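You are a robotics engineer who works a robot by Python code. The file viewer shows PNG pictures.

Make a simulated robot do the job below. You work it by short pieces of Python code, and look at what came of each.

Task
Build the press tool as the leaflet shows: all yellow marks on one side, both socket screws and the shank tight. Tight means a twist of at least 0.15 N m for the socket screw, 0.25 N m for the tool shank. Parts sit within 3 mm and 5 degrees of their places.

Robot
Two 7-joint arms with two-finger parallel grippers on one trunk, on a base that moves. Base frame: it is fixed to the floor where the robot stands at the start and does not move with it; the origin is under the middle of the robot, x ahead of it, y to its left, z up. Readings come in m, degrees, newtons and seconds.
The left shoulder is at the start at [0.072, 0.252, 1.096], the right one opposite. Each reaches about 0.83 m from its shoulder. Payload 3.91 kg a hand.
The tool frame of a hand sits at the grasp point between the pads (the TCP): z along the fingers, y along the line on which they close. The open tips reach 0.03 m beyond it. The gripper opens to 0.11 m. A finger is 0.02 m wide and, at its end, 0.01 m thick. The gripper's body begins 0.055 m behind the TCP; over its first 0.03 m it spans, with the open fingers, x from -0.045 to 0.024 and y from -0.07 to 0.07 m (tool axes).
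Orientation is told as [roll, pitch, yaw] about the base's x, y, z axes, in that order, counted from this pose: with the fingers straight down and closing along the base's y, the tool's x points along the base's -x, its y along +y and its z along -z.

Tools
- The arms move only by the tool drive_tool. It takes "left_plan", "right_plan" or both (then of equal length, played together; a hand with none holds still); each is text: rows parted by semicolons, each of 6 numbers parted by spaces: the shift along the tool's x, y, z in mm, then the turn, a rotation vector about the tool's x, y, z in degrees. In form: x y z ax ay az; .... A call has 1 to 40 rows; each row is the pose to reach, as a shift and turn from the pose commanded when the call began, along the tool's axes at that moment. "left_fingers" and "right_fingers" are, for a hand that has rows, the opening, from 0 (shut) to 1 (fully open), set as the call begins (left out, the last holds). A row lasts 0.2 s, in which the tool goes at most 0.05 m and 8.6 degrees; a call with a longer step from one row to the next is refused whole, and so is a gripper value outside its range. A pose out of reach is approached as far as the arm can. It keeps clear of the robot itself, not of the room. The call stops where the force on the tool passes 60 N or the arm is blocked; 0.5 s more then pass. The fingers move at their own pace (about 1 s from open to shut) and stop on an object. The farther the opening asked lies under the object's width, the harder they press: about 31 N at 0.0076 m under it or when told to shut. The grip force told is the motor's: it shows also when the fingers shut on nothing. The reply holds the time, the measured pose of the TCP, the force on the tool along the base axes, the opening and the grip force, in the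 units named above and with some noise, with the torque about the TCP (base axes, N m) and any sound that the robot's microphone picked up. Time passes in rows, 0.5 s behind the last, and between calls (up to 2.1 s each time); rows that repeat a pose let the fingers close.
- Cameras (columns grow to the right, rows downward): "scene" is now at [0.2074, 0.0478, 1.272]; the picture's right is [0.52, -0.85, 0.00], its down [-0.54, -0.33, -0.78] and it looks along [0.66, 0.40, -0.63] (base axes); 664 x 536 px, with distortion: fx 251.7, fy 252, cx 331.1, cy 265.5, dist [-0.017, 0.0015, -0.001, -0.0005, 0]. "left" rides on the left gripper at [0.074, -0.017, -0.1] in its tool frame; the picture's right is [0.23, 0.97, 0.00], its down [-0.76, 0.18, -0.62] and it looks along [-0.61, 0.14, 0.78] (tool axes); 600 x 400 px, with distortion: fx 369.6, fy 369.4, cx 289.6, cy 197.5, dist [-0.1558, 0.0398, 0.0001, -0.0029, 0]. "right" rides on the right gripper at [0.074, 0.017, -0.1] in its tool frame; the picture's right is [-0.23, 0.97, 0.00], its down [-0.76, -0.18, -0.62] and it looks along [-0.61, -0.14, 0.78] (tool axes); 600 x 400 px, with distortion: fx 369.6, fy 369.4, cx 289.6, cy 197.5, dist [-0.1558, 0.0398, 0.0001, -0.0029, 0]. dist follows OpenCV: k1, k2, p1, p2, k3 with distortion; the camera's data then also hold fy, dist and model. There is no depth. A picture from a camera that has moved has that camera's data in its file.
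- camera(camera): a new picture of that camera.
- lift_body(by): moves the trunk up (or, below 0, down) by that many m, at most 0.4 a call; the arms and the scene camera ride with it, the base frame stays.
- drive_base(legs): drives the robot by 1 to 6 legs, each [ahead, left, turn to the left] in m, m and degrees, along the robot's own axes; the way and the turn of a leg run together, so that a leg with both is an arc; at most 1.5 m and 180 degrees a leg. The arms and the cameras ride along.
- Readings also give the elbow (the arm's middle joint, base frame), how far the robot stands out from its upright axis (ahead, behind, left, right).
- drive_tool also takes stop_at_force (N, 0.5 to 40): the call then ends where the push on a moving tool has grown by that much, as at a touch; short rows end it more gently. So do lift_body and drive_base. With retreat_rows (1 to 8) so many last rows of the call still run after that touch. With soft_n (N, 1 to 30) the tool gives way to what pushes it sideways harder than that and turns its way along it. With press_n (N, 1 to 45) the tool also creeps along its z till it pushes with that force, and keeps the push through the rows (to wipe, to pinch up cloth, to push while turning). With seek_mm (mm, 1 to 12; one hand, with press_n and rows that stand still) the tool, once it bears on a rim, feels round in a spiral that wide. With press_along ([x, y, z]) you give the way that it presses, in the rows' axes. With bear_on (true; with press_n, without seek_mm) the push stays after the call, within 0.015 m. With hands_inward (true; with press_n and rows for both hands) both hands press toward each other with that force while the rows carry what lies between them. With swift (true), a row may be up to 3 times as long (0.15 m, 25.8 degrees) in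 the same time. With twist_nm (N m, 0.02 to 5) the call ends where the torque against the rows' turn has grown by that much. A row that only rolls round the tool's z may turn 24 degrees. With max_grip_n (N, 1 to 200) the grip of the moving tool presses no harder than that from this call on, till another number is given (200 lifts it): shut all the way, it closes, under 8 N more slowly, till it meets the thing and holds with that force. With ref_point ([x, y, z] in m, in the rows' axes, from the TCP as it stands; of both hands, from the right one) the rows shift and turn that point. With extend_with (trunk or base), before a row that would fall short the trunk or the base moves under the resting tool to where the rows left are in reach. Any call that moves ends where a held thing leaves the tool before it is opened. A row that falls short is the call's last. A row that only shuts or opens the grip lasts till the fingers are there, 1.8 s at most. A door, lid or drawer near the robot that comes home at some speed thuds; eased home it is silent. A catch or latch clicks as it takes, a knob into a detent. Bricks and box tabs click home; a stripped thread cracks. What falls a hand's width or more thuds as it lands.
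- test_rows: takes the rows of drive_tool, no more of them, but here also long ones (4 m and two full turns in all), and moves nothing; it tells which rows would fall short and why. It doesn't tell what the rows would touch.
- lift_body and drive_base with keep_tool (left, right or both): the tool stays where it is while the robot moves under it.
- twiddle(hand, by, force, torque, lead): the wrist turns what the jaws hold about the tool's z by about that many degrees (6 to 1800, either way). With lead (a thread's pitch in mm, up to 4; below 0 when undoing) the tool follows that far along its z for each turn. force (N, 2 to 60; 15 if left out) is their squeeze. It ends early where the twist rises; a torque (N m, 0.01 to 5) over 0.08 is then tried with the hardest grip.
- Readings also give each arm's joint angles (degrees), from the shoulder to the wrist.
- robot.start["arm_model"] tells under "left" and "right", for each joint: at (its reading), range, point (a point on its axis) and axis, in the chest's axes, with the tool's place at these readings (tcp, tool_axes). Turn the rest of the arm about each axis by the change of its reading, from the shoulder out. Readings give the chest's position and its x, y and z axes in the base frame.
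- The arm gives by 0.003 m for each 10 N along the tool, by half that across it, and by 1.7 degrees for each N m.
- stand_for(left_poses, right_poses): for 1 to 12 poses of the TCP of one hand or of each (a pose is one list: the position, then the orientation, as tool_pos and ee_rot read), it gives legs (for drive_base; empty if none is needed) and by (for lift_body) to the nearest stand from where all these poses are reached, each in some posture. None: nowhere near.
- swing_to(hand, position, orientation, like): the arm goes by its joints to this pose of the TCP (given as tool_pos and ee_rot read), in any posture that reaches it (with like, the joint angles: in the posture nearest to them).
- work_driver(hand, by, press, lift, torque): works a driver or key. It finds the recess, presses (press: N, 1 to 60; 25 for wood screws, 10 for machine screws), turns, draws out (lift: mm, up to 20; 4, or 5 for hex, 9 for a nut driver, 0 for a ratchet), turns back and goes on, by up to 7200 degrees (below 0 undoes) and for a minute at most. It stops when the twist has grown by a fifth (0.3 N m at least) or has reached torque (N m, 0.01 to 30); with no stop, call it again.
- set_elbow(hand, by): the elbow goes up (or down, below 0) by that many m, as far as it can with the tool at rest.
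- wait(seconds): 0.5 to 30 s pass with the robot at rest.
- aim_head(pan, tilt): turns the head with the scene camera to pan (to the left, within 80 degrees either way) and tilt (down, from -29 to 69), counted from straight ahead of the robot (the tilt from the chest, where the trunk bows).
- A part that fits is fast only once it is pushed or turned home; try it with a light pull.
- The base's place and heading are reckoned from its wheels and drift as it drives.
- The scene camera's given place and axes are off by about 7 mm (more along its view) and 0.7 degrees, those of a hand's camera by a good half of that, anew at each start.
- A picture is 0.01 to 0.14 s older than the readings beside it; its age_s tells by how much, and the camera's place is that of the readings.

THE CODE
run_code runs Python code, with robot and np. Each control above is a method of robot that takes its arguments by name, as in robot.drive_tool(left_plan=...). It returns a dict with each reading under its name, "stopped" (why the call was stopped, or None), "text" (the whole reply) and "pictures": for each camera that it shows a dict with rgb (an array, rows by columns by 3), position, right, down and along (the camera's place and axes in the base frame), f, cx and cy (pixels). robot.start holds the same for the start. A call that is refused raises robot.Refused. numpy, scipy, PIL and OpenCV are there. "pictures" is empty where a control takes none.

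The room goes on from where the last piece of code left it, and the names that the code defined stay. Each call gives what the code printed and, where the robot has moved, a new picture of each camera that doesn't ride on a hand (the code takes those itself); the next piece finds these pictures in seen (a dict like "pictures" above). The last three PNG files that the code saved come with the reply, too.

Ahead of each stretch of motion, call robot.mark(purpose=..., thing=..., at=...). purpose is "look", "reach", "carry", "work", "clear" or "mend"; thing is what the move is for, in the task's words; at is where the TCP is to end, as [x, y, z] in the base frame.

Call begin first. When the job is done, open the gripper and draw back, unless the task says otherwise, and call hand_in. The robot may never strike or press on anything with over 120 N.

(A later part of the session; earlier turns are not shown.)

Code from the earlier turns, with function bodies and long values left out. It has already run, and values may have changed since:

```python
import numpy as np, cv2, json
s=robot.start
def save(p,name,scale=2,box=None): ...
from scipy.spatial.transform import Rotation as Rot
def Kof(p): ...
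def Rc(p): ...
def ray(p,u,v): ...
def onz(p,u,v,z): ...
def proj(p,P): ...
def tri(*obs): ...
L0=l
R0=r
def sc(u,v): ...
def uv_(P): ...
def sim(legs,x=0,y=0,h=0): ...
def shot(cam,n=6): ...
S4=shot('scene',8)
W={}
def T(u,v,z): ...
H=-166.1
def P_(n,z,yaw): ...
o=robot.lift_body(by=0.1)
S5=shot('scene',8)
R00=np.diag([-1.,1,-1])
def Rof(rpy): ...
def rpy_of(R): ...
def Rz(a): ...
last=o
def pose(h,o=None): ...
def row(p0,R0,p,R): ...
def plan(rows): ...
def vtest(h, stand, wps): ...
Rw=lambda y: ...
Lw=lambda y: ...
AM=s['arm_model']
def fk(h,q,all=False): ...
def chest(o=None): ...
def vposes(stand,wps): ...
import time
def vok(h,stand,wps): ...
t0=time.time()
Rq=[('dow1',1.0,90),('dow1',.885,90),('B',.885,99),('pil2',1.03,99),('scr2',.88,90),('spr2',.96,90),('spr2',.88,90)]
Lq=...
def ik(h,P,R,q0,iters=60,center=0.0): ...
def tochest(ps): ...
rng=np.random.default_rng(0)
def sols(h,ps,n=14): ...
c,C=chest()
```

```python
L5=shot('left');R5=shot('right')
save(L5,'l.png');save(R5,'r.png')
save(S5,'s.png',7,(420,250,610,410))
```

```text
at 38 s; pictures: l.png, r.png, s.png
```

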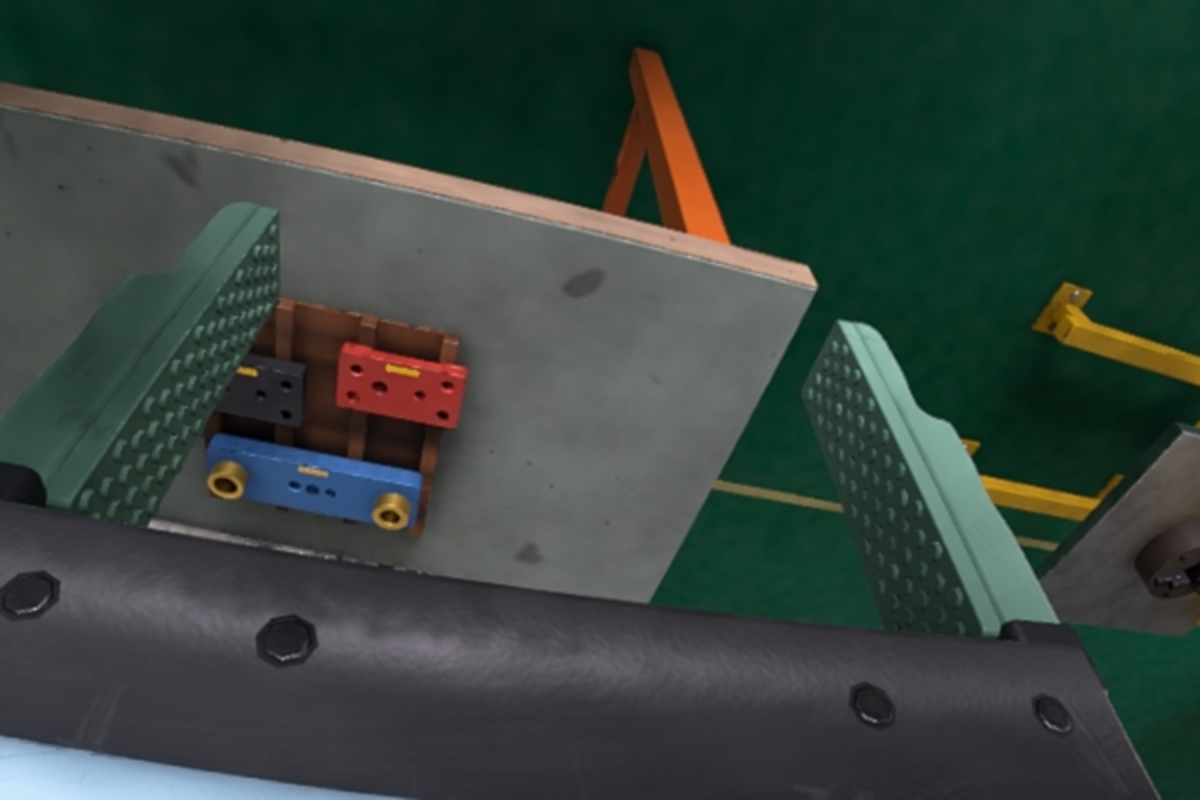

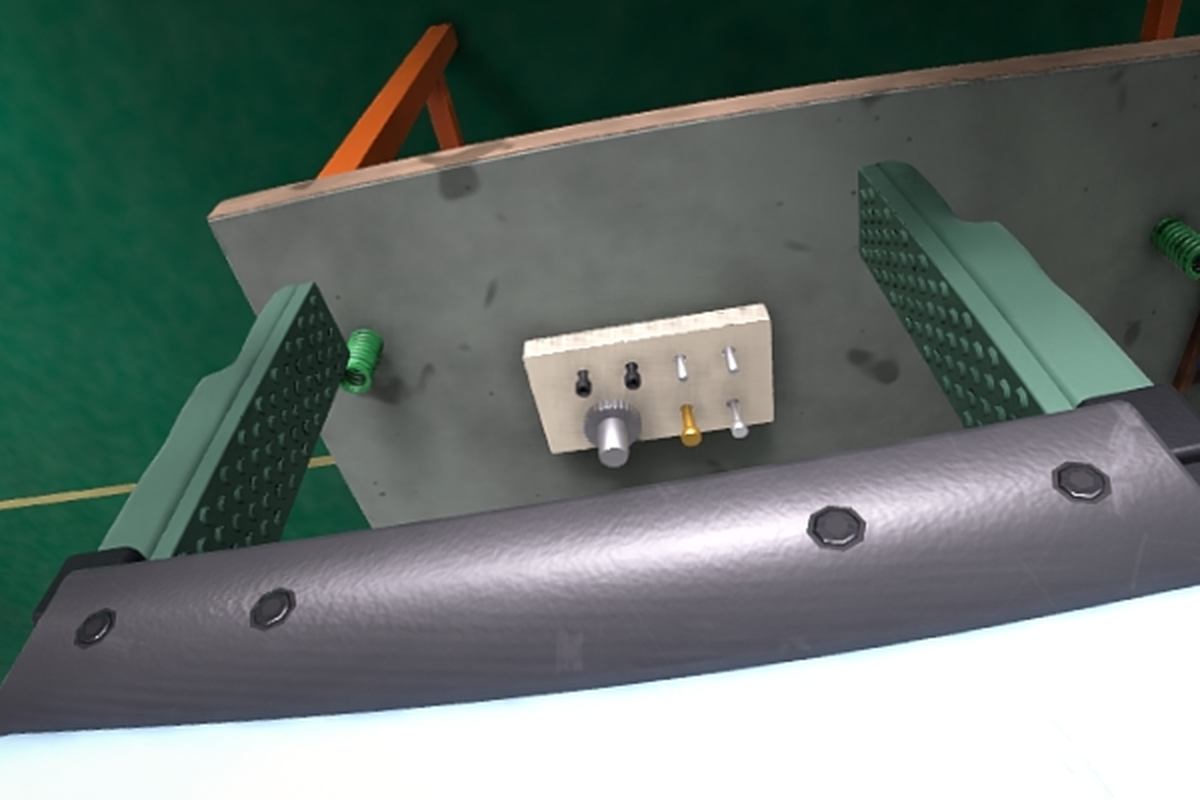

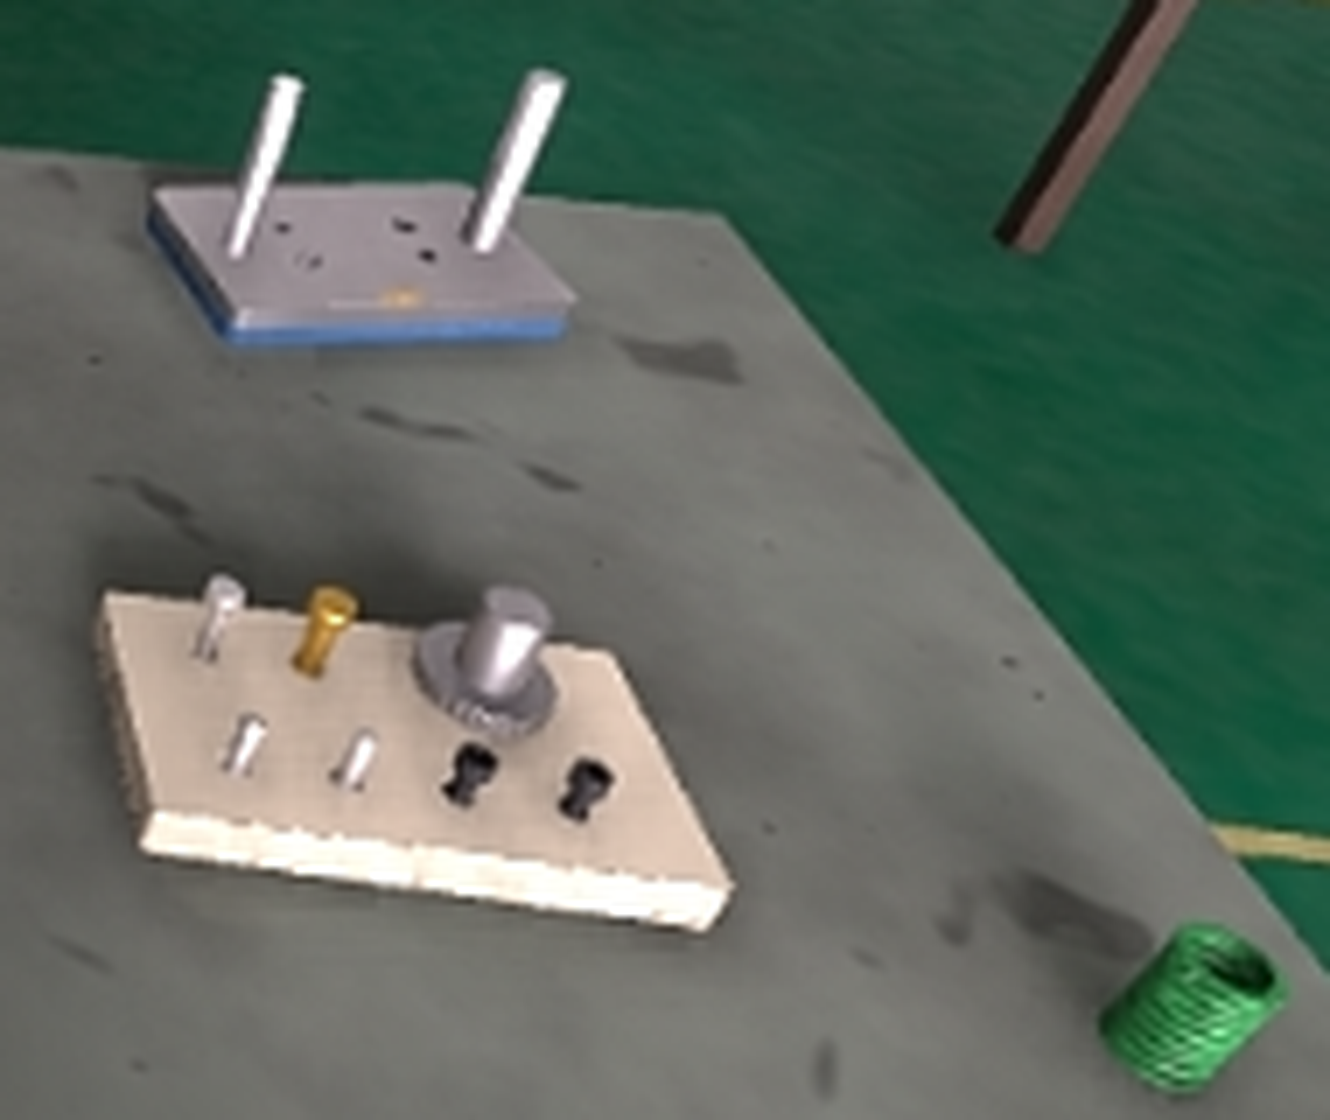

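```python
from scipy.optimize import least_squares
def px(X,Y,scale,x0=0,y0=0): return (x0+(X+.5)/scale-.5,y0+(Y+.5)/scale-.5)
def corr(p,e):
    q=dict(p);R=Rc(p);q['position']=np.array(p['position'])+R@e[:3]
    R2=R@cv2.Rodrigues(np.array(e[3:6],float))[0];q['right'],q['down'],q['along']=R2.T;return q
for p,n in((S4,'scene'),(S5,'scene'),(L5,'left'),(R5,'right')): p['cam']=n
a=lambda X,Y:(S5,*px(X,Y,7,420,250));b=lambda X,Y:(R5,*px(X,Y,2));c_=lambda X,Y:(L5,*px(X,Y,2))
d=lambda X,Y:(S4,*px(X,Y,9,440,305));e_=lambda X,Y:(S4,*px(X,Y,9,185,275));f_=lambda X,Y:(S5,*px(X,Y,2));g=lambda X,Y:(S4,*px(X,Y,10,445,228))
OBS=dict(tFL=[a(152,810),b(770,319),d(188,433)],tFR=[a(735,886),b(523,357),d(1092,542)],tBL=[a(106,592),b(774,420),d(90,118)],tBR=[a(610,652),b(552,453),d(855,200)],
 p1=[a(226,590),b(739,431),d(286,101)],p2=[a(334,602),b(692,438),d(450,117)],sh=[a(517,609),b(614,455),d(734,129)],scr1=[a(476,757),b(633,382),d(684,346)],scr2=[a(592,774),b(584,389),d(864,370)],
 redc=[c_(380,387),e_(349,446)],redBL=[c_(443,415),e_(215,385)],redFL=[c_(448,383),e_(150,461)],bluec=[c_(312,489),e_(685,174)],blackFL=[c_(287,384),e_(610,434)],bushL=[c_(391,516),e_(470,114)],
 cFL=[c_(817,288),f_(230,749),(S4,*px(140,726,2))],spr2=[a(1228,964),b(358,379)],
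 pil1=[a(287,82),g(316,105)],pil2=[a(546,78),g(733,100)])
def bundle(OBS,cams=('scene','left','right'),extra=None,sig=.5):
    names=list(OBS);X0=np.array([tri(*OBS[n])[0] for n in names])
    pri={'scene':[.005,.005,.008]+[np.radians(.5)]*3,'left':[.003,.003,.004]+[np.radians(.3)]*3};pri['right']=pri['left']
    def res(x):
        E={c:x[6*i:6*i+6] for i,c in enumerate(cams)};X=dict(zip(names,x[6*len(cams):].reshape(-1,3)));r=[E[c]/pri[c] for c in cams]
        for n in names:
            for p,u,v in OBS[n]: r.append((proj(corr(p,E[p['cam']]),X[n])-[u,v])/sig)
        if extra: r.append(extra(X,E))
        return np.concatenate(r)
    sol=least_squares(res,np.r_[np.zeros(6*len(cams)),X0.ravel()],x_scale=.001)
    x=sol.x;print('cost',sol.cost,len(sol.fun)-len(x))
    return {c:x[6*i:6*i+6] for i,c in enumerate(cams)},dict(zip(names,x[6*len(cams):].reshape(-1,3))),sol
ex=lambda X,E:np.array([X['tFL'][2]-X['tFR'][2],X['tFL'][2]-X['tBL'][2],X['tFL'][2]-X['tBR'][2],X['pil1'][2]-X['pil2'][2],X['redc'][2]-X['redBL'][2],X['redc'][2]-X['redFL'][2]])/.0003
E,X,sol=bundle(OBS,extra=ex)
print(E)
for n in X: print(n,X[n],uv_(X[n]))
```

```text
cost 10.751343802516503 45
{'scene': array([ 0.0056, -0.0004, -0.0093,  0.0114,  0.0067, -0.0004]), 'left': array([ 0.001 , -0.0028,  0.0024,  0.0042,  0.0009,  0.0063]), 'right': array([ 0.0019,  0.0027, -0.0007, -0.0059,  0.0032,  0.    ])}
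tFL [0.868  0.4067 0.8419] [0.188 0.192]
tFR [0.8222 0.6005 0.8419] [0.19  0.391]
tBL [0.7636 0.3823 0.8419] [0.08  0.194]
tBR [0.7171 0.5752 0.8419] [0.082 0.392]
p1 [0.7796 0.4221 0.8762] [0.106 0.228]
p2 [0.7723 0.4605 0.8783] [0.108 0.267]
sh [0.7571 0.524  0.8848] [0.108 0.333]
scr1 [0.8158 0.512  0.862 ] [0.162 0.307]
scr2 [0.8073 0.5507 0.8618] [0.163 0.347]
redc [ 1.006  -0.1173  0.8469] [ 0.196 -0.35 ]
redBL [ 1.0029 -0.1679  0.8469] [ 0.181 -0.398]
redFL [ 1.0323 -0.1602  0.8469] [ 0.211 -0.398]
bluec [ 0.8804 -0.1007  0.8506] [ 0.078 -0.303]
blackFL [ 0.9766 -0.0549  0.848 ] [ 0.182 -0.282]
bushL [ 0.896  -0.1668  0.8637] [ 0.077 -0.371]
cFL [ 1.2131 -0.3622  0.8213] [ 0.338 -0.637]
spr2 [0.8231 0.7273 0.8758] [0.221 0.514]
pil1 [0.4822 0.4288 0.9446] [-0.182  0.306]
pil2 [0.4251 0.5512 0.9446] [-0.208  0.439]
at 38 s; pictures: none, as the robot has not moved
```

```python
E0=E;X0_=X
ub=(X['pil2']-X['pil1']);ub/=np.linalg.norm(ub);print(np.linalg.norm(X['pil2']-X['pil1']),np.degrees(np.arctan2(ub[1],ub[0])))
fb=np.array([ub[1],-ub[0],0]) # toward front
B=(X['pil1']+X['pil2'])/2
W.update(B=B,pil1=X['pil1'],pil2=X['pil2'],dow1=T(.162,.227,0),dow2=T(.162,.267,0),scr1=X['scr1'],scr2=X['scr2'],p1=X['p1'],p2=X['p2'],sh=X['sh'],spr2=X['spr2'],spr1=T(.195,-.155,0),red=T(.196,-.365,0),black=T(.168,-.249,0),blue=X['bluec'],
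 dBL=B-.033*ub-.015*fb,dFR=B+.033*ub+.015*fb,sFL=B-.033*ub+.015*fb,sBR=B+.033*ub-.015*fb)
def chest_for(S,hd,pitch,zs):
    C=Rz(H+hd)@Rot.from_euler('y',pitch,degrees=True).as_matrix()
    return T(S[0],S[1],zs)-C@np.array([.02,-.252,0]),C
for hd in(35,45):
    c,C=chest_for((.375,.2),hd,13,1.255);qq=np.array([110,30,-100,70,-90,76,0.])
    print(hd)
    for n,z,yaw in[('dBL',.885,100),('dFR',.885,100),('p1',.95,100),('p1',.9,100),('dow1',.88,100),('dow1',.905,100),('scr2',.91,100),('spr2',.9,100),('B',1.0,100),('spr1',.9,90),('black',.87,90),('red',.868,90),('blue',.87,90)]:
        P=np.r_[W[n][:2],z];qq,e,m=ik('right',C.T@(P-c),C.T@Rof([0,0,H+yaw]),qq,60,.1)
        print(n,z,qq.round(),round(e,4),m.min().round())
```

```text
0.1350259623999269 115.01717418144834
35
dBL 0.885 [ 76.  65. -84.  41. -83.  69.  89.] 0.0 39.0
dFR 0.885 [ 71.  70. -81.  38. -79.  68.  80.] 0.0 36.0
p1 0.95 [  70.  101.  -87.  136. -108.   66.  155.] 0.0 8.0
p1 0.9 [  68.   96.  -94.  132. -115.   60.  158.] 0.0 12.0
dow1 0.88 [  70.   95. -105.  139. -129.   58.  169.] 0.0 3.0
dow1 0.905 [  79.   99. -110.  142. -124.   62.  166.] 0.0 2.0
scr2 0.91 [  65.  118. -104.  135. -116.   44.  141.] 0.0 9.0
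spr2 0.9 [  36.  123. -111.  117.  -59.    6.   73.] 0.0 24.0
B 1.0 [-44. 115.  11.  53. -46.  63.  83.] 0.0 22.0
spr1 0.9 [ -54. -176.   30.  107.  -72.   27. -148.] 0.0 -153.0
black 0.87 [ -58. -152.   11.   79.   -4.   27.  158.] 0.0 -129.0
red 0.868 [ -80. -134.  -31.   38.   36.   55.  150.] 0.0 -111.0
blue 0.87 [ -86. -138.  -60.   44.   67.   61.  127.] 0.0 -115.0
45
dBL 0.885 [ 67.  74. -80.  41. -77.  67.  88.] 0.0 39.0
dFR 0.885 [ 57.  78. -74.  38. -71.  66.  79.] 0.0 36.0
p1 0.95 [  62.  109.  -85.  136. -107.   58.  158.] 0.0 8.0
p1 0.9 [  73.  104. -102.  132. -115.   55.  160.] 0.0 12.0
dow1 0.88 [  88.  104. -124.  139. -129.   57.  170.] 0.0 2.0
dow1 0.905 [  95.  109. -125.  142. -124.   63.  165.] 0.0 2.0
scr2 0.91 [  67.  124. -111.  135. -117.   40.  144.] 0.0 9.0
spr2 0.9 [ -8. 114. -99. 117. -89. -29. 120.] 0.0 27.0
B 1.0 [ -75.  143.  -73.   53. -103.  -76. -144.] 0.0 -9.0
spr1 0.9 [ -47. -156.    3.  107. -139.  -15.  -63.] 0.0 -133.0
black 0.87 [ -80. -127.  -58.   79.  -95.  -56.  -70.] 0.0 -104.0
red 0.868 [ -93. -136.  -78.   38. -101.  -66.  -38.] 0.0 -113.0
blue 0.87 [ -94. -145.  -84.   44.  -92.  -69.  -55.] 0.0 -122.0
at 38 s; pictures: none, as the robot has not moved
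```

```python
last=robot.lift_body(by=0.05)
c,C=chest();x,y,hd=last['robot x, y, heading']
Sh=c+C@np.array([.02,-.252,0]);Shr=Rz(-hd)@(Sh-[x,y,0]);print(Shr,np.degrees(np.arcsin(-C[2,0])),last['trunk travel left (down, up)'])
for Suv in[(.375,.2),(.37,.19),(.365,.18),(.37,.21)]:
    S_=T(*Suv,Shr[2])
    print(Suv,{n:round(float(np.linalg.norm(np.r_[W[n][:2],z+.19]-S_)),3) for n,z in[('dBL',.885),('dFR',.885),('dow1',.90),('red',.868),('B',.877),('sBR',.9),('scr1',.915),('p1',.93),('pil2',.92)]})
```

```text
[ 0.0092 -0.2522  1.2557] 8.152017899295124 [-0.51, 0.004]
(0.375, 0.2) {'dBL': 0.621, 'dFR': 0.625, 'dow1': 0.271, 'red': 0.625, 'B': 0.624, 'sBR': 0.646, 'scr1': 0.282, 'p1': 0.303, 'pil2': 0.646}
(0.37, 0.19) {'dBL': 0.619, 'dFR': 0.624, 'dow1': 0.268, 'red': 0.614, 'B': 0.623, 'sBR': 0.645, 'scr1': 0.282, 'p1': 0.3, 'pil2': 0.646}
(0.365, 0.18) {'dBL': 0.616, 'dFR': 0.623, 'dow1': 0.266, 'red': 0.604, 'B': 0.621, 'sBR': 0.643, 'scr1': 0.283, 'p1': 0.297, 'pil2': 0.645}
(0.37, 0.21) {'dBL': 0.614, 'dFR': 0.617, 'dow1': 0.266, 'red': 0.632, 'B': 0.617, 'sBR': 0.638, 'scr1': 0.274, 'p1': 0.298, 'pil2': 0.638}
at 40 s; pictures: scene
```

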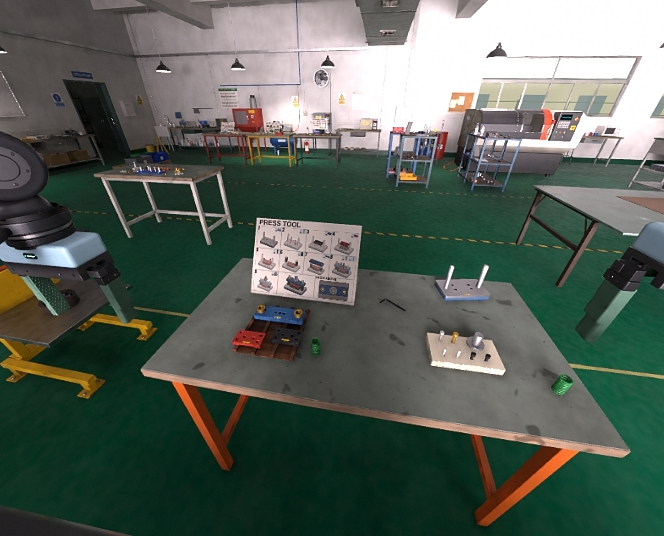

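```python
S6=shot('scene');S6['cam']='scene'
hd1=H+35;goal=T(.374,.205,0)-Rz(hd1)@np.array([Shr[0],Shr[1],0])
def arcleg(goal,hd1):
    x,y,hd=last['robot x, y, heading'];t=np.radians(hd1-hd);dl=(Rz(-hd)@(goal-[x,y,0]))[:2]
    if abs(t)<1e-4: return [float(dl[0]),float(dl[1]),0.]
    A=np.array([[np.sin(t),np.cos(t)-1],[1-np.cos(t),np.sin(t)]])/t
    v=np.linalg.solve(A,dl);return [float(v[0]),float(v[1]),float(np.degrees(t))]
leg=arcleg(goal,hd1);print(goal,uv_(goal),leg)
robot.mark(purpose="reach",thing="dowel pins in the tray",at=[float(v) for v in goal+Rz(hd1)@np.array([.339,-.318,1.27])])
last=robot.drive_base(legs=[leg]);print(last['stopped'])
last=robot.aim_head(pan=-35,tilt=48);print(last['text'])
S7=shot('scene');S7['cam']='scene';R7=shot('right');R7['cam']='right'
save(S7,'s.png');save(R7,'r.png')
```

```text
[1.2419 0.305  0.    ] [0.526 0.004] [0.25698225563606514, -0.10538188713169026, 33.70000000000002]
None
clock: 43.6
left_tool_pos: [1.327, -0.2131, 1.2233]
left_ee_rot: [0.1, 0.0, -131.1]
left_force: [0.5, 0.1, -0.4]
left_torque: [0.01, 0.02, -0.01]
left_grip_width: 0.11
left_finger_force: 0.1
left_joint angles: [0.7, 121.0, 16.9, 115.2, 121.1, -84.0, 30.1]
left_elbow: [1.6084, -0.0902, 1.4246]
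right_tool_pos: [0.782, 0.2615, 1.2748]
right_ee_rot: [-0.1, 0.0, -131.1]
right_force: [-0.2, 0.5, -1.4]
right_torque: [0.02, -0.01, -0.01]
right_grip_width: 0.11
right_finger_force: 0.1
right_joint angles: [-7.5, 128.1, 35.2, 114.8, -50.9, 87.0, -139.1]
right_elbow: [0.8083, 0.5674, 1.4621]
trunk travel left (down, up): [-0.51, 0.005]
robot x, y, heading: [1.2464, 0.3034, -131.1]
stands out: [0.389, 0.28, 0.613, 0.584]
chest position: [1.2533, 0.3152, 1.2595]
chest axes: [[-0.6501, -0.7467, -0.1406], [0.7542, -0.6566, 0.0], [-0.0923, -0.106, 0.9901]]
head pan, tilt: [-35.0, 48.0]
at 44 s; pictures: scene, s.png, r.png
```

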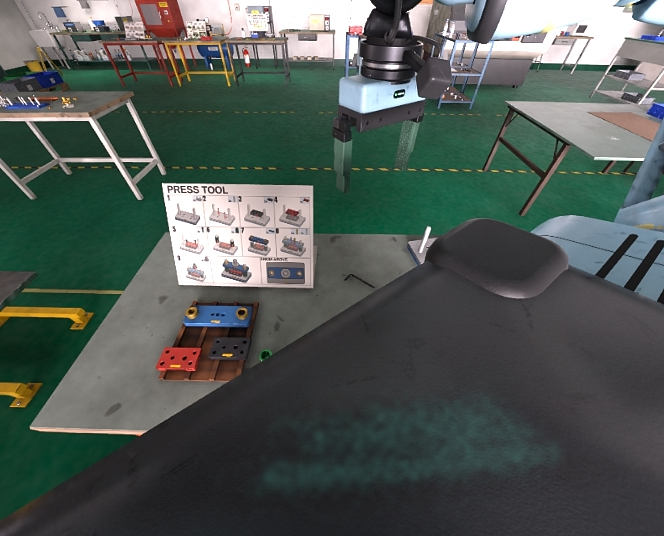

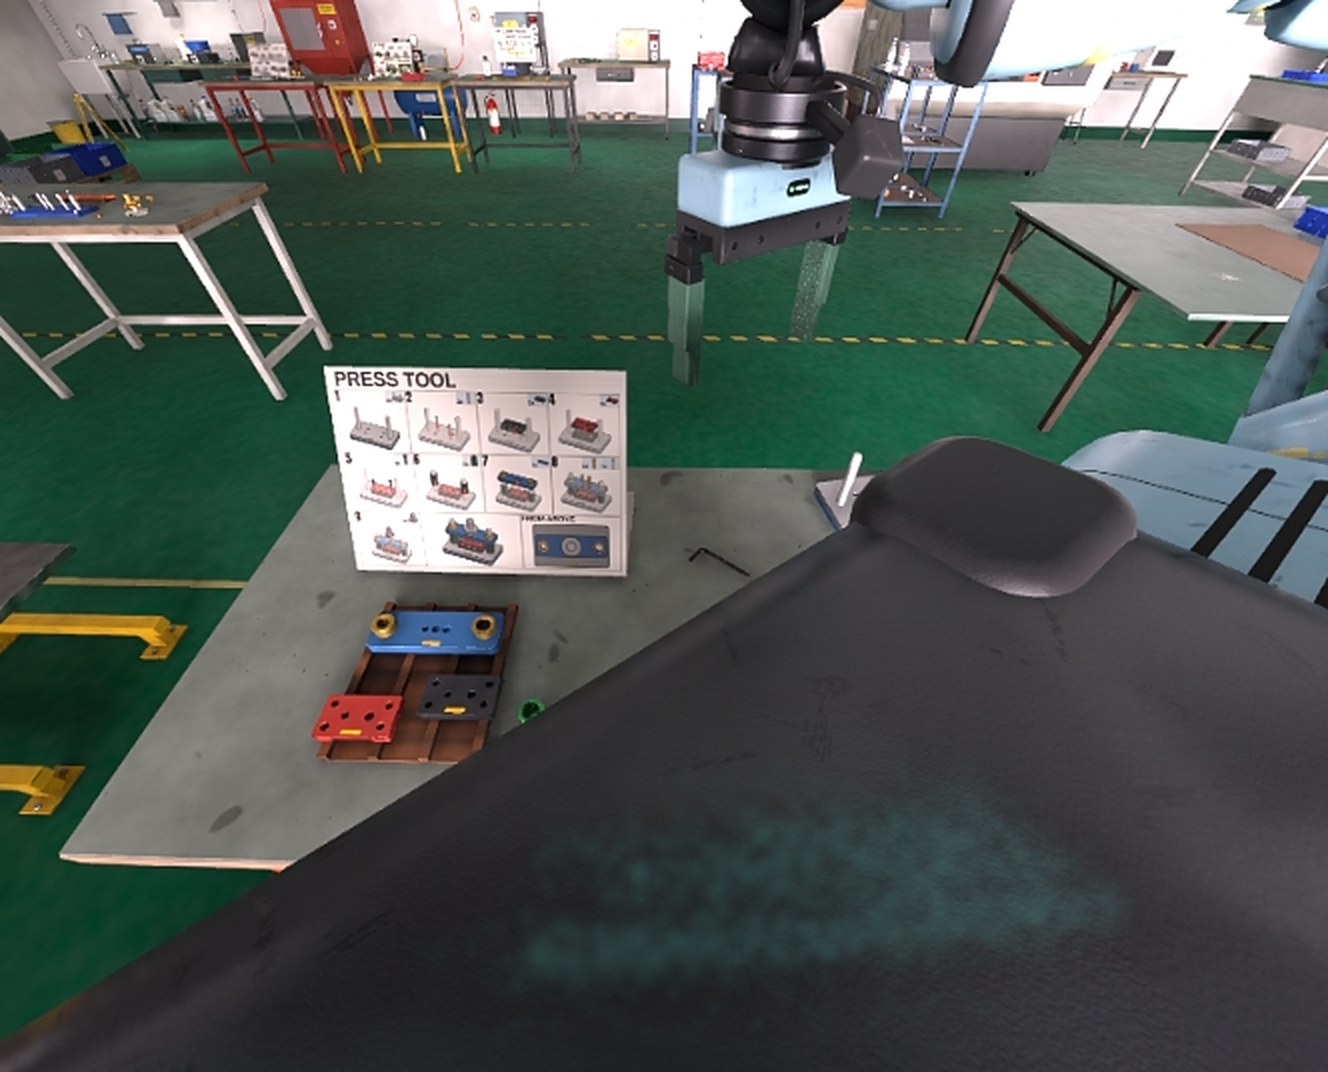

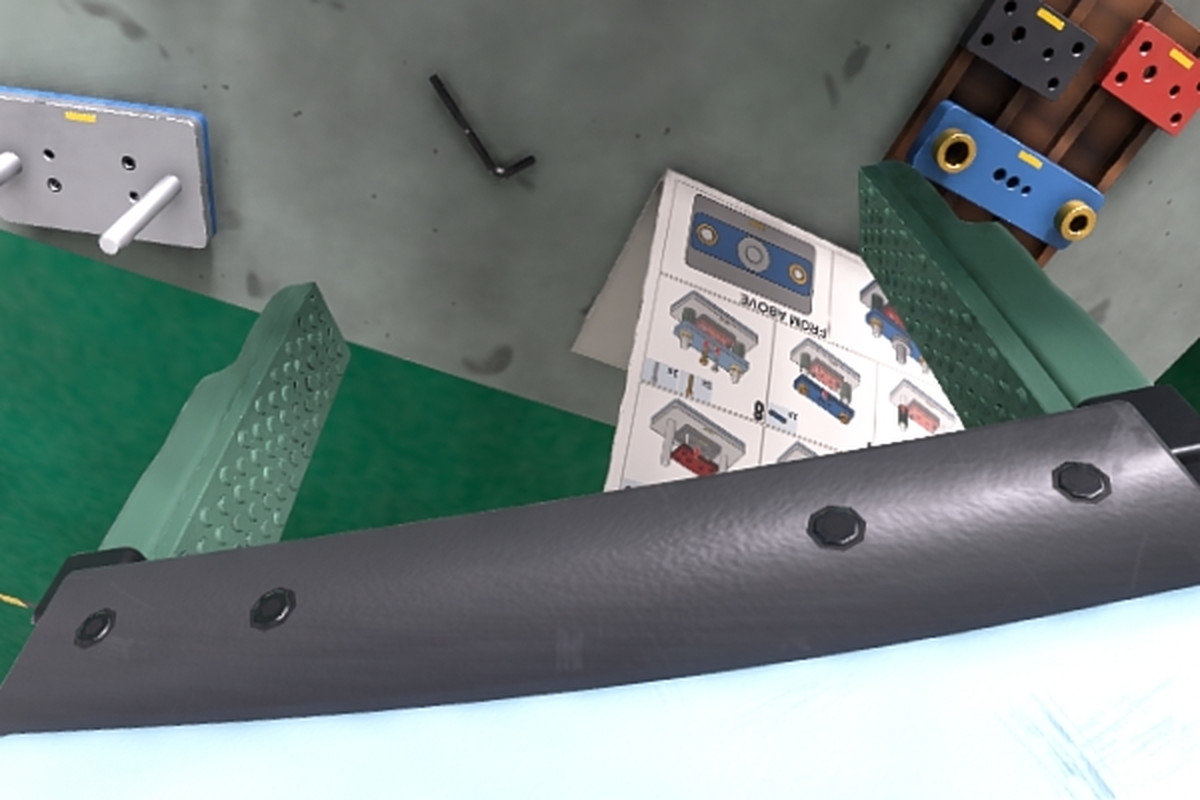

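```python
def undist_pts(p,uv): return cv2.undistortPointsIter(np.array(uv,float).reshape(-1,1,2),Kof(p),np.array(p['dist'],float),None,None,(3,100,1e-9))[:,0]
Wd,Ht=1476,1000
dst=np.array([[0,0],[Wd,0],[Wd,Ht],[0,Ht]],np.float32)
cs={'S4':(S4,[(471,360),(729,374),(710,574),(457,544)]),'S5':(S5,[(497,419),(725,434),(708,609),(484,581)]),'S7':(S7,[(324,366),(626,371),(628,576),(357,570)]),'S6':(S6,[(514,436),(724,451),(709,613),(502,587)])}
ims=[]
for n in('S7','S4','S5','S6'):
    p,cn=cs[n];src=np.array([px(*c,2) for c in cn],np.float32);Hm=cv2.getPerspectiveTransform(src,dst)
    im=cv2.warpPerspective(p['rgb'].astype(np.float32),Hm,(Wd,Ht),flags=cv2.INTER_LANCZOS4)
    if ims:
        w=np.eye(3,dtype=np.float32);cc,w=cv2.findTransformECC(ims[0].mean(2),im.mean(2),w,cv2.MOTION_HOMOGRAPHY,(3,60,1e-6),None,5)
        im=cv2.warpPerspective(im,w,(Wd,Ht),flags=cv2.INTER_CUBIC|cv2.WARP_INVERSE_MAP)
    ims.append(im*220/np.median(im.reshape(-1,3),0))
m=(2*ims[0]+1.5*ims[1]+ims[2]+.5*ims[3])/5;m=m+1.5*(m-cv2.GaussianBlur(m,(0,0),6))
save(np.clip(m,0,255).astype(np.uint8),'s.png',1)
save(np.ascontiguousarray(R7['rgb'][80:250,300:490][::-1,::-1]),'r.png',7)
```

```text
at 44 s; pictures: s.png, r.png
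```

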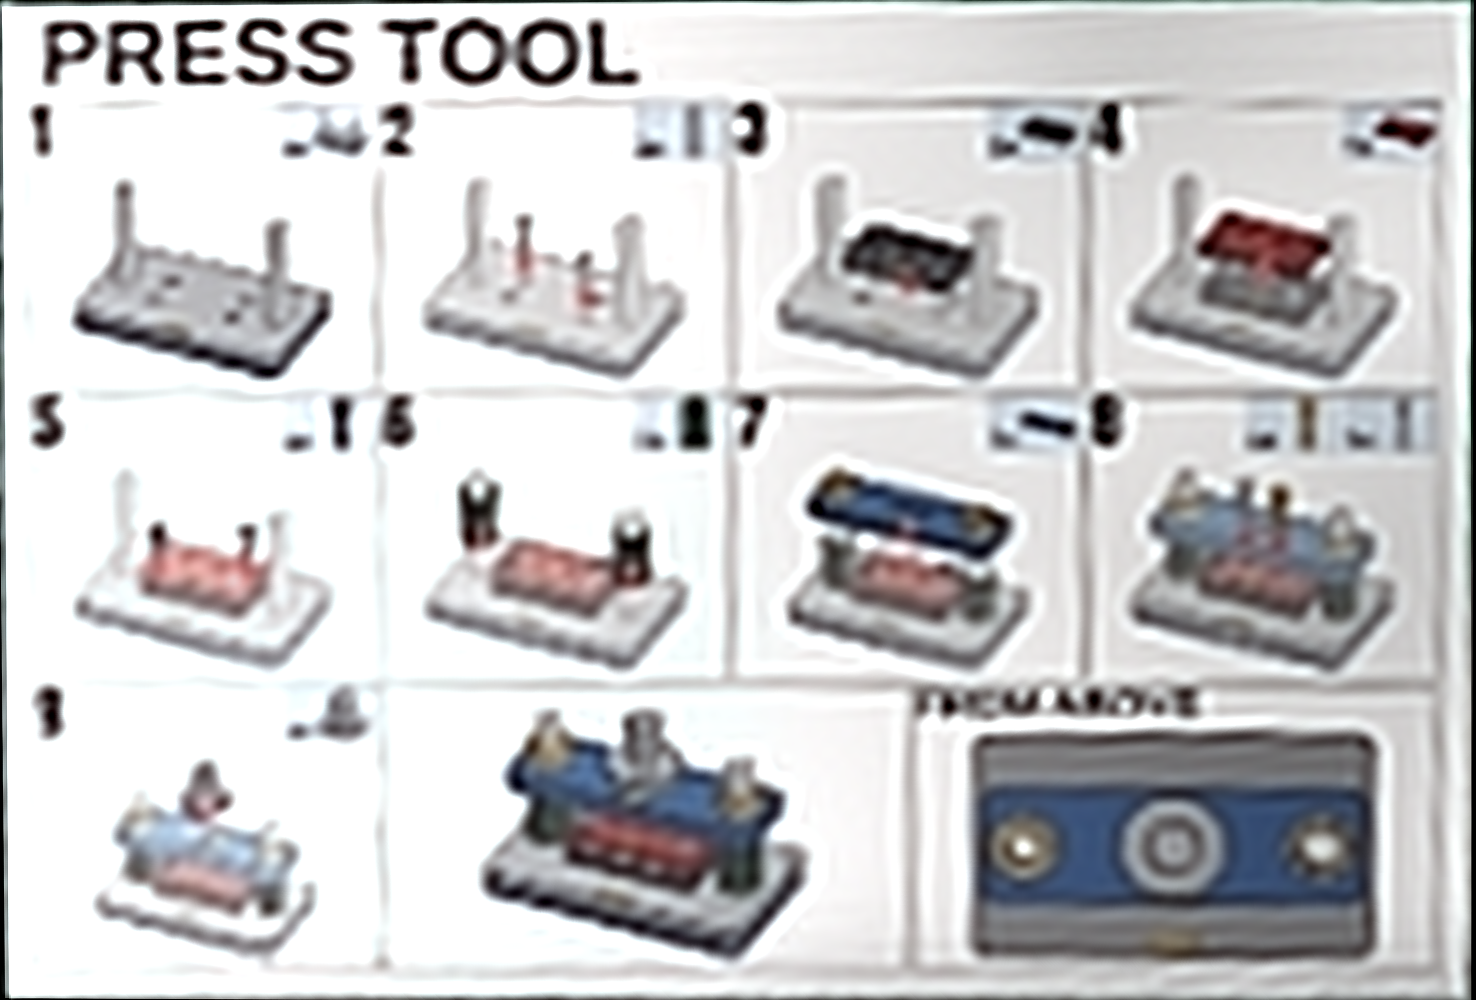

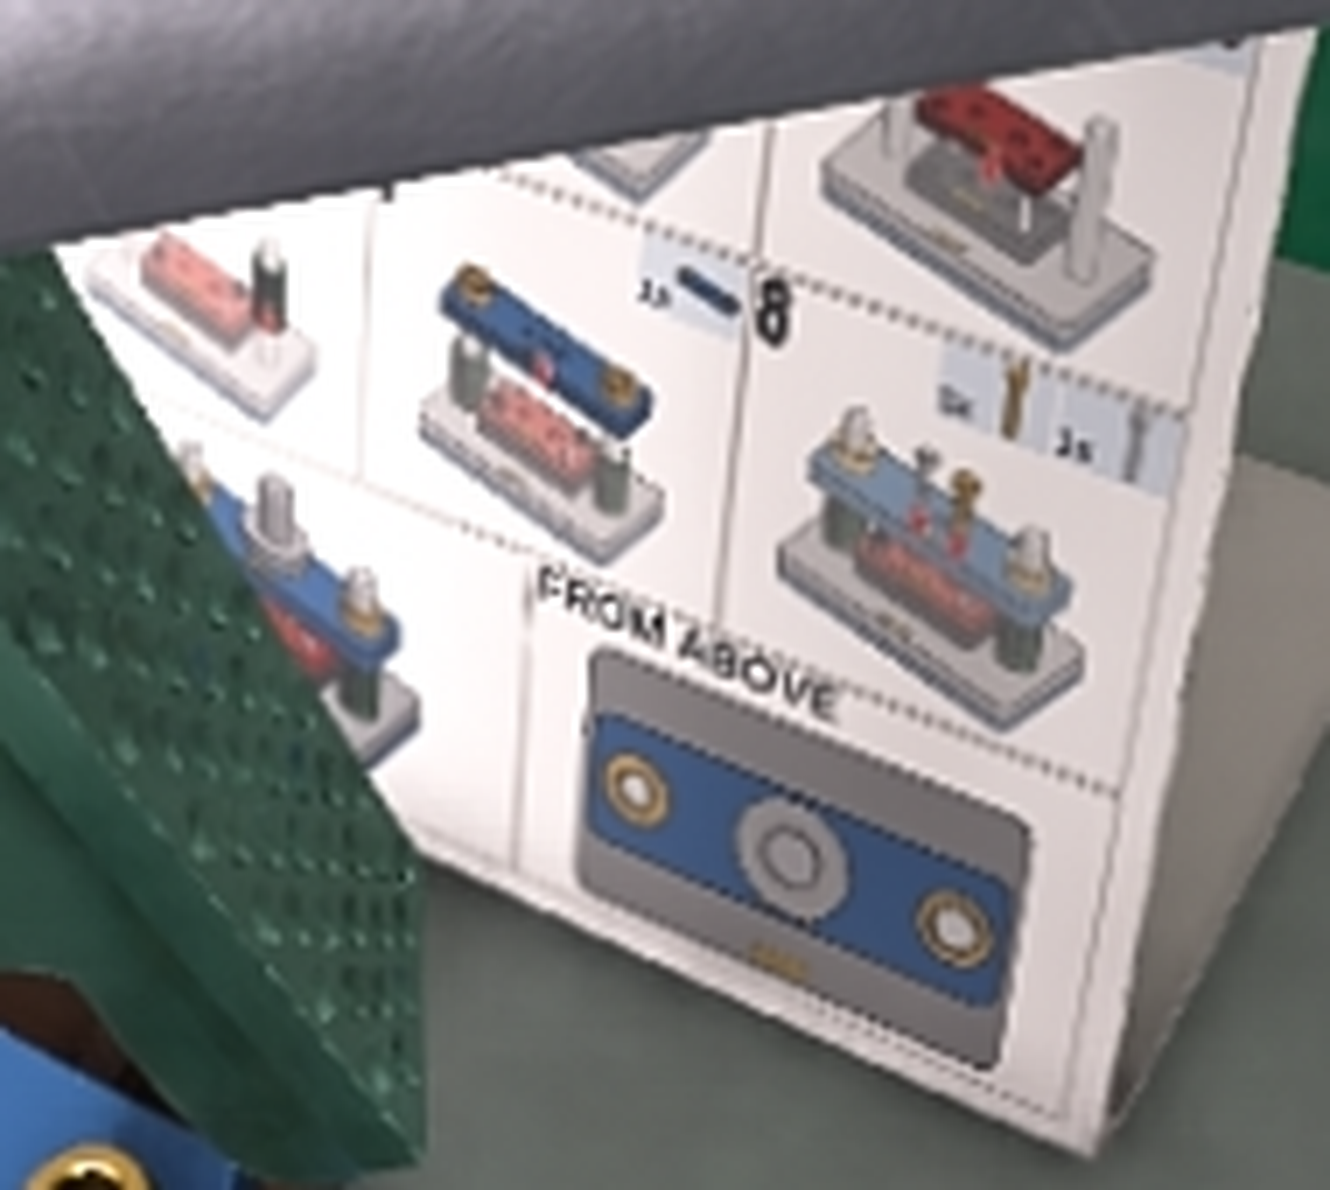

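```python
p0,R0_=pose('right')
camP=R0_.T@(R7['position']-p0);camR=R0_.T@Rc(R7);print(camP,camR)
uu,ss,vv=np.linalg.svd(camR);camR=uu@vv
def camat(P,R):
    q=dict(R7);q['position']=np.array(P)+R@camP;q['right'],q['down'],q['along']=(R@camR).T;return q
def Ry(yaw): return Rof([0,0,H+yaw])
def preview(P,R,pts):
    q=camat(P,R);im=(R7['rgb']*.6).astype(np.uint8).copy()
    for n,Xp in pts.items():
        u,v=proj(q,Xp);cv2.circle(im,(int(u),int(v)),3,(255,255,0),-1);cv2.putText(im,n,(int(u)+4,int(v)),0,.35,(255,255,255))
    return im
pts={n:np.r_[W[n][:2],z] for n,z in dict(dBL=.845,dFR=.845,sFL=.845,sBR=.845,pil1=.945,pil2=.945,dow1=.86,dow2=.86,scr1=.86,scr2=.86,p1=.876,p2=.876,sh=.885).items()}
ims=[preview(T(*a),Ry(y),pts) for a,y in[((.0,.2,1.08),-70),((.0,.33,1.08),-75),((.03,.3,1.1),-60),((.1,.22,1.0),-80)]]
save(np.vstack([np.hstack(ims[:2]),np.hstack(ims[2:])]),'s.png',1)
save(R7,'r.png',8,(0,30,130,140))
```

```text
[ 0.0724  0.0189 -0.0997] [[-0.2288 -0.7612 -0.6069]
 [ 0.9734 -0.1804 -0.1407]
 [-0.0024 -0.623   0.7822]]
at 44 s; pictures: s.png, r.png
```

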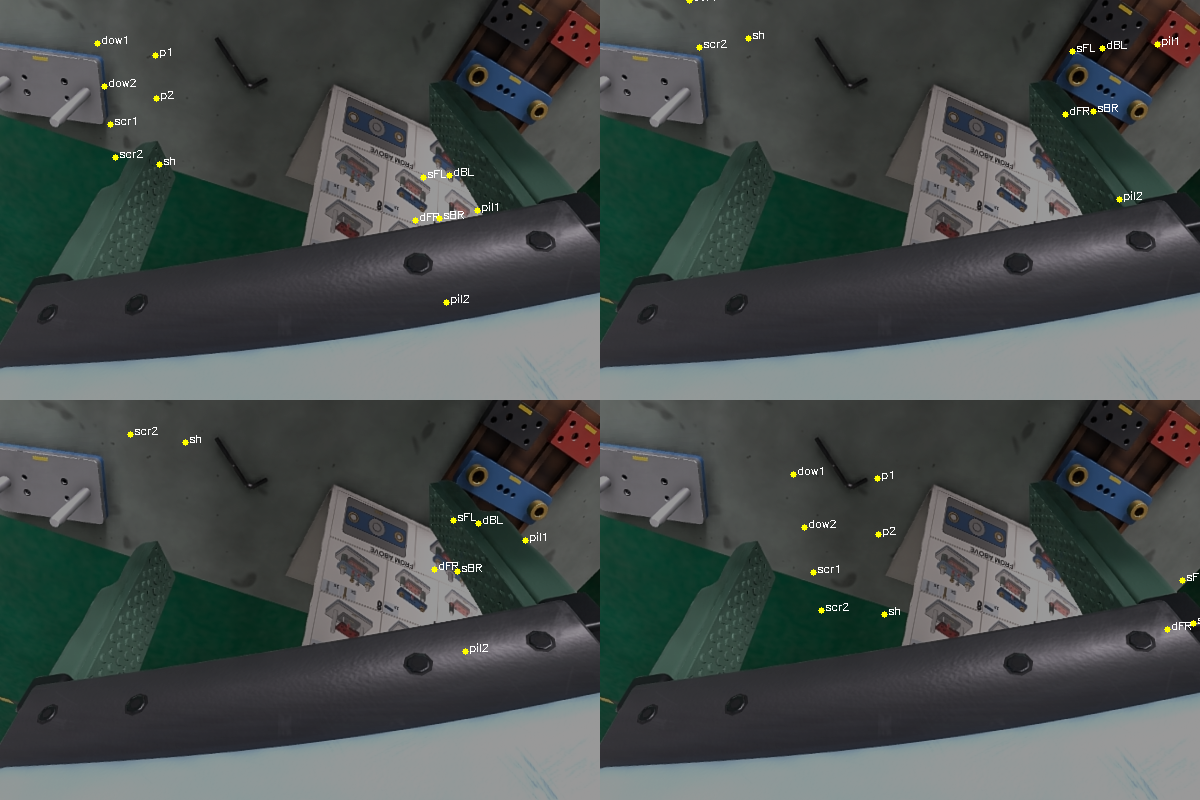

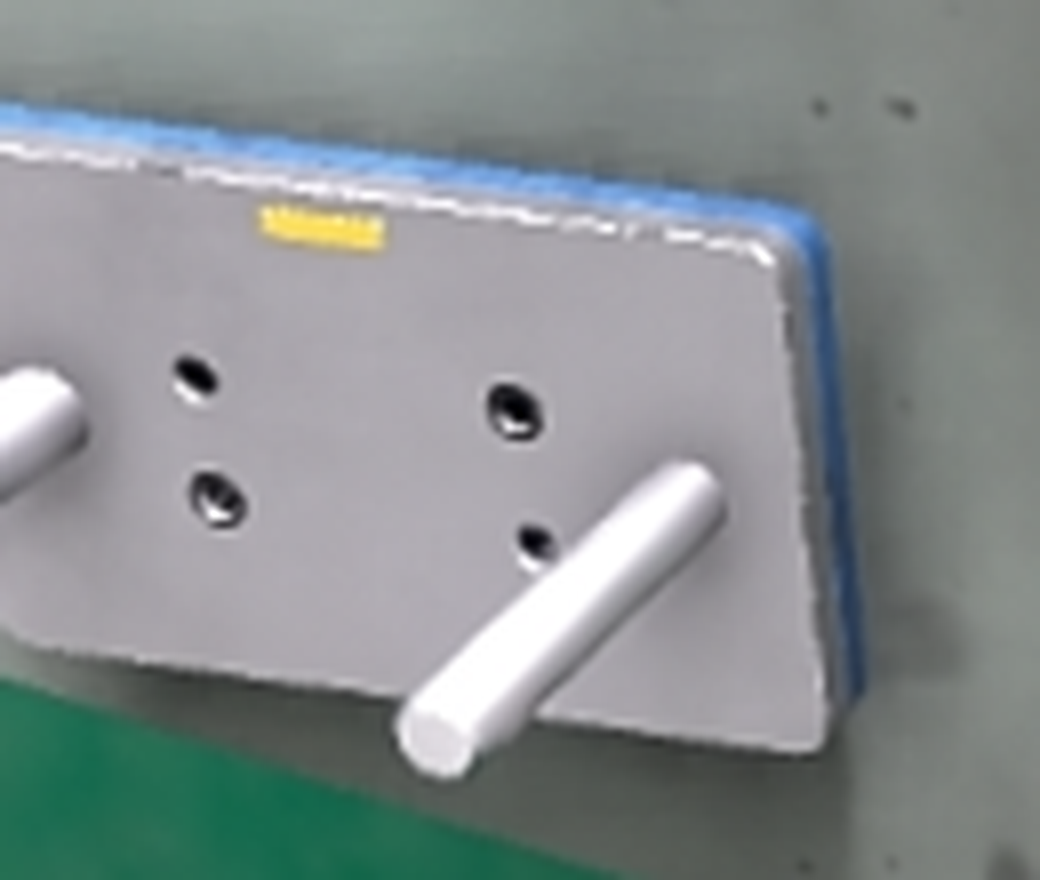

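```python
for h,pp,oo in(('right',R0,s),('left',L0,s),('right',s['pictures']['right'],s),('right',R7,last),('left',shot('left',2),last),('right',shot('right',1),last),('right',R5,{'right_tool_pos':[1.1008,0.5696,1.2217],'right_ee_rot':[0.1,-0.1,-164.9]})):
    p0,Rr=pose(h,oo);print(h,Rr.T@(pp['position']-p0),pp['position'],(Rr.T@Rc(pp))[:,2])
```

```text
right [ 0.0724  0.0159 -0.1022] [ 0.2647 -0.304   1.2257] [-0.6063 -0.1401  0.7827]
left [ 0.0737 -0.0171 -0.1002] [0.2626 0.3826 1.1748] [-0.6057  0.1413  0.783 ]
right [ 0.0724  0.0159 -0.1022] [ 0.2647 -0.304   1.2257] [-0.6063 -0.1401  0.7827]
right [ 0.0724  0.0189 -0.0997] [0.844  0.3035 1.3745] [-0.6069 -0.1407  0.7822]
left [ 0.0727 -0.0179 -0.1012] [ 1.3612 -0.1464  1.3245] [-0.6083  0.1404  0.7812]
right [ 0.0724  0.0189 -0.0997] [0.844  0.3035 1.3745] [-0.6069 -0.1407  0.7822]
right [ 0.0743  0.0176 -0.1016] [1.1772 0.5722 1.3232] [-0.6074 -0.1409  0.7818]
at 44 s; pictures: none, as the robot has not moved
```

```python
def ikw(P,R,q0,center=0.,h='right'):
    c,C=chest();return ik(h,C.T@(np.array(P)-c),C.T@R,q0,60,center)
P1=T(0.0,.225,1.08)
for q0 in([100,70,-95,110,-95,80,-20],[120,60,-110,110,-90,70,-20],[80,70,-75,110,-95,80,-20]):
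    qq,e,m=ikw(P1,Ry(-70),q0);print(qq.round(),e,m.round())
    for n,z,yaw in[('dow1',.88,-90),('dBL',.9,-60),('red',.87,-90)]:
        q2,e,m=ikw(np.r_[W[n][:2],z],Ry(yaw),qq);print('   ',n,q2.round(),round(e,4),m.min().round())
```

```text
[104.  94. -94. 118. -89.  93. -50.] 5.5117710132810134e-17 [ 66.  53.  53.  26.  75.  22. 122.]
    dow1 [  85.   95. -124.  138. -128.   60.   -1.] 0.0 6.0
    dBL [  84.   65. -108.   42.  -70.   66. -111.] 0.0 39.0
    red [  79.  -19. -100.   33.  -97.   73.    0.] 0.0 4.0
[ 126.   94. -114.  118.  -90.   94.  -50.] 4.0917820376118457e-16 [ 44.  53.  33.  26.  74.  21. 122.]
    dow1 [ 111.   97. -148.  138. -128.   63.   -4.] 0.0 -1.0
    dBL [  94.   63. -130.   42.  -56.   61. -114.] 0.0 17.0
    red [  83.  -21. -114.   33.  -82.   69.    0.] 0.0 2.0
[ 83.  94. -73. 118. -88.  91. -50.] 2.5576987558267725e-16 [ 87.  53.  74.  26.  76.  24. 122.]
    dow1 [  62.   94. -102.  138. -128.   58.    0.] 0.0 6.0
    dBL [  72.   66.  -84.   42.  -84.   71. -110.] 0.0 40.0
    red [  74.  -19.  -85.   33. -113.   78.   -1.] 0.0 4.0
at 44 s; pictures: none, as the robot has not moved
```

```python
fl=lambda a:[float(x) for x in a]
robot.mark(purpose="reach",thing="first dowel pin",at=fl(np.r_[W['dow1'][:2],.88]))
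R7['tool']=pose('right')
last=robot.swing_to(hand='right',position=fl(P1),orientation=fl(rpy_of(Ry(-70))),like=[85,94,-75,118,-88,91,-50])
print(last['text'])
def hshot(n=6):
    p=shot('right',n);p['cam']='right';p['tool']=pose('right');p['grip']=last['right_grip_width'];p['q']=last['right_joint angles'];p['chest']=chest()
    P,R=p['tool'];c,C=chest();Pf,Rf=fk('right',p['q']);print('cam in tool',R.T@(p['position']-P),'fk-tool',R.T@(c+C@Pf-P));return p
R8=hshot();save(R8,'r.png')
def tst(*wps):
    p0,Rr=pose('right');print(robot.test_rows(right_plan=plan([row(p0,Rr,P,R) for P,R in wps]))['text'])
w_=lambda n,z,y:(np.r_[W[n][:2],z],Ry(y))
tst(w_('dow1',.91,-90),w_('dow1',.88,-90),w_('dow1',.905,-90),(T(0,.25,1.0),Ry(-70)),w_('dBL',.95,-60),w_('dBL',.885,-60))
tst(w_('black',.95,-90),w_('black',.868,-90),w_('red',.95,-90),w_('red',.868,-90),w_('blue',.87,-90))
```

```text
clock: 47.9
left_tool_pos: [1.3273, -0.2129, 1.2234]
left_ee_rot: [0.1, -0.1, -131.1]
left_force: [1.1, -0.6, 0.5]
left_torque: [0.0, -0.02, 0.01]
left_grip_width: 0.11
left_finger_force: 0.1
left_joint angles: [1.9, 120.8, 16.8, 115.4, 121.2, -84.4, 30.2]
left_elbow: [1.6086, -0.0894, 1.4279]
right_tool_pos: [0.6784, 0.3923, 1.0791]
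right_ee_rot: [0.2, -0.1, 123.8]
right_force: [0.5, -0.3, 0.3]
right_torque: [-0.01, 0.0, 0.04]
right_grip_width: 0.11
right_finger_force: 0.1
right_joint angles: [83.1, 94.5, -72.4, 118.9, -88.0, 91.1, -50.4]
right_elbow: [0.7939, 0.6799, 1.2628]
trunk travel left (down, up): [-0.51, 0.005]
robot x, y, heading: [1.2464, 0.3034, -131.1]
stands out: [0.387, 0.28, 0.614, 0.651]
chest position: [1.2523, 0.3123, 1.2572]
chest axes: [[-0.6492, -0.7456, -0.1503], [0.7542, -0.6567, 0.0], [-0.0987, -0.1134, 0.9886]]
head pan, tilt: [-35.0, 48.0]
cam in tool [ 0.075   0.017  -0.1033] fk-tool [-0.      0.0002 -0.0009]
every row is in reach
every row is in reach
at 48 s; pictures: scene, r.png
```

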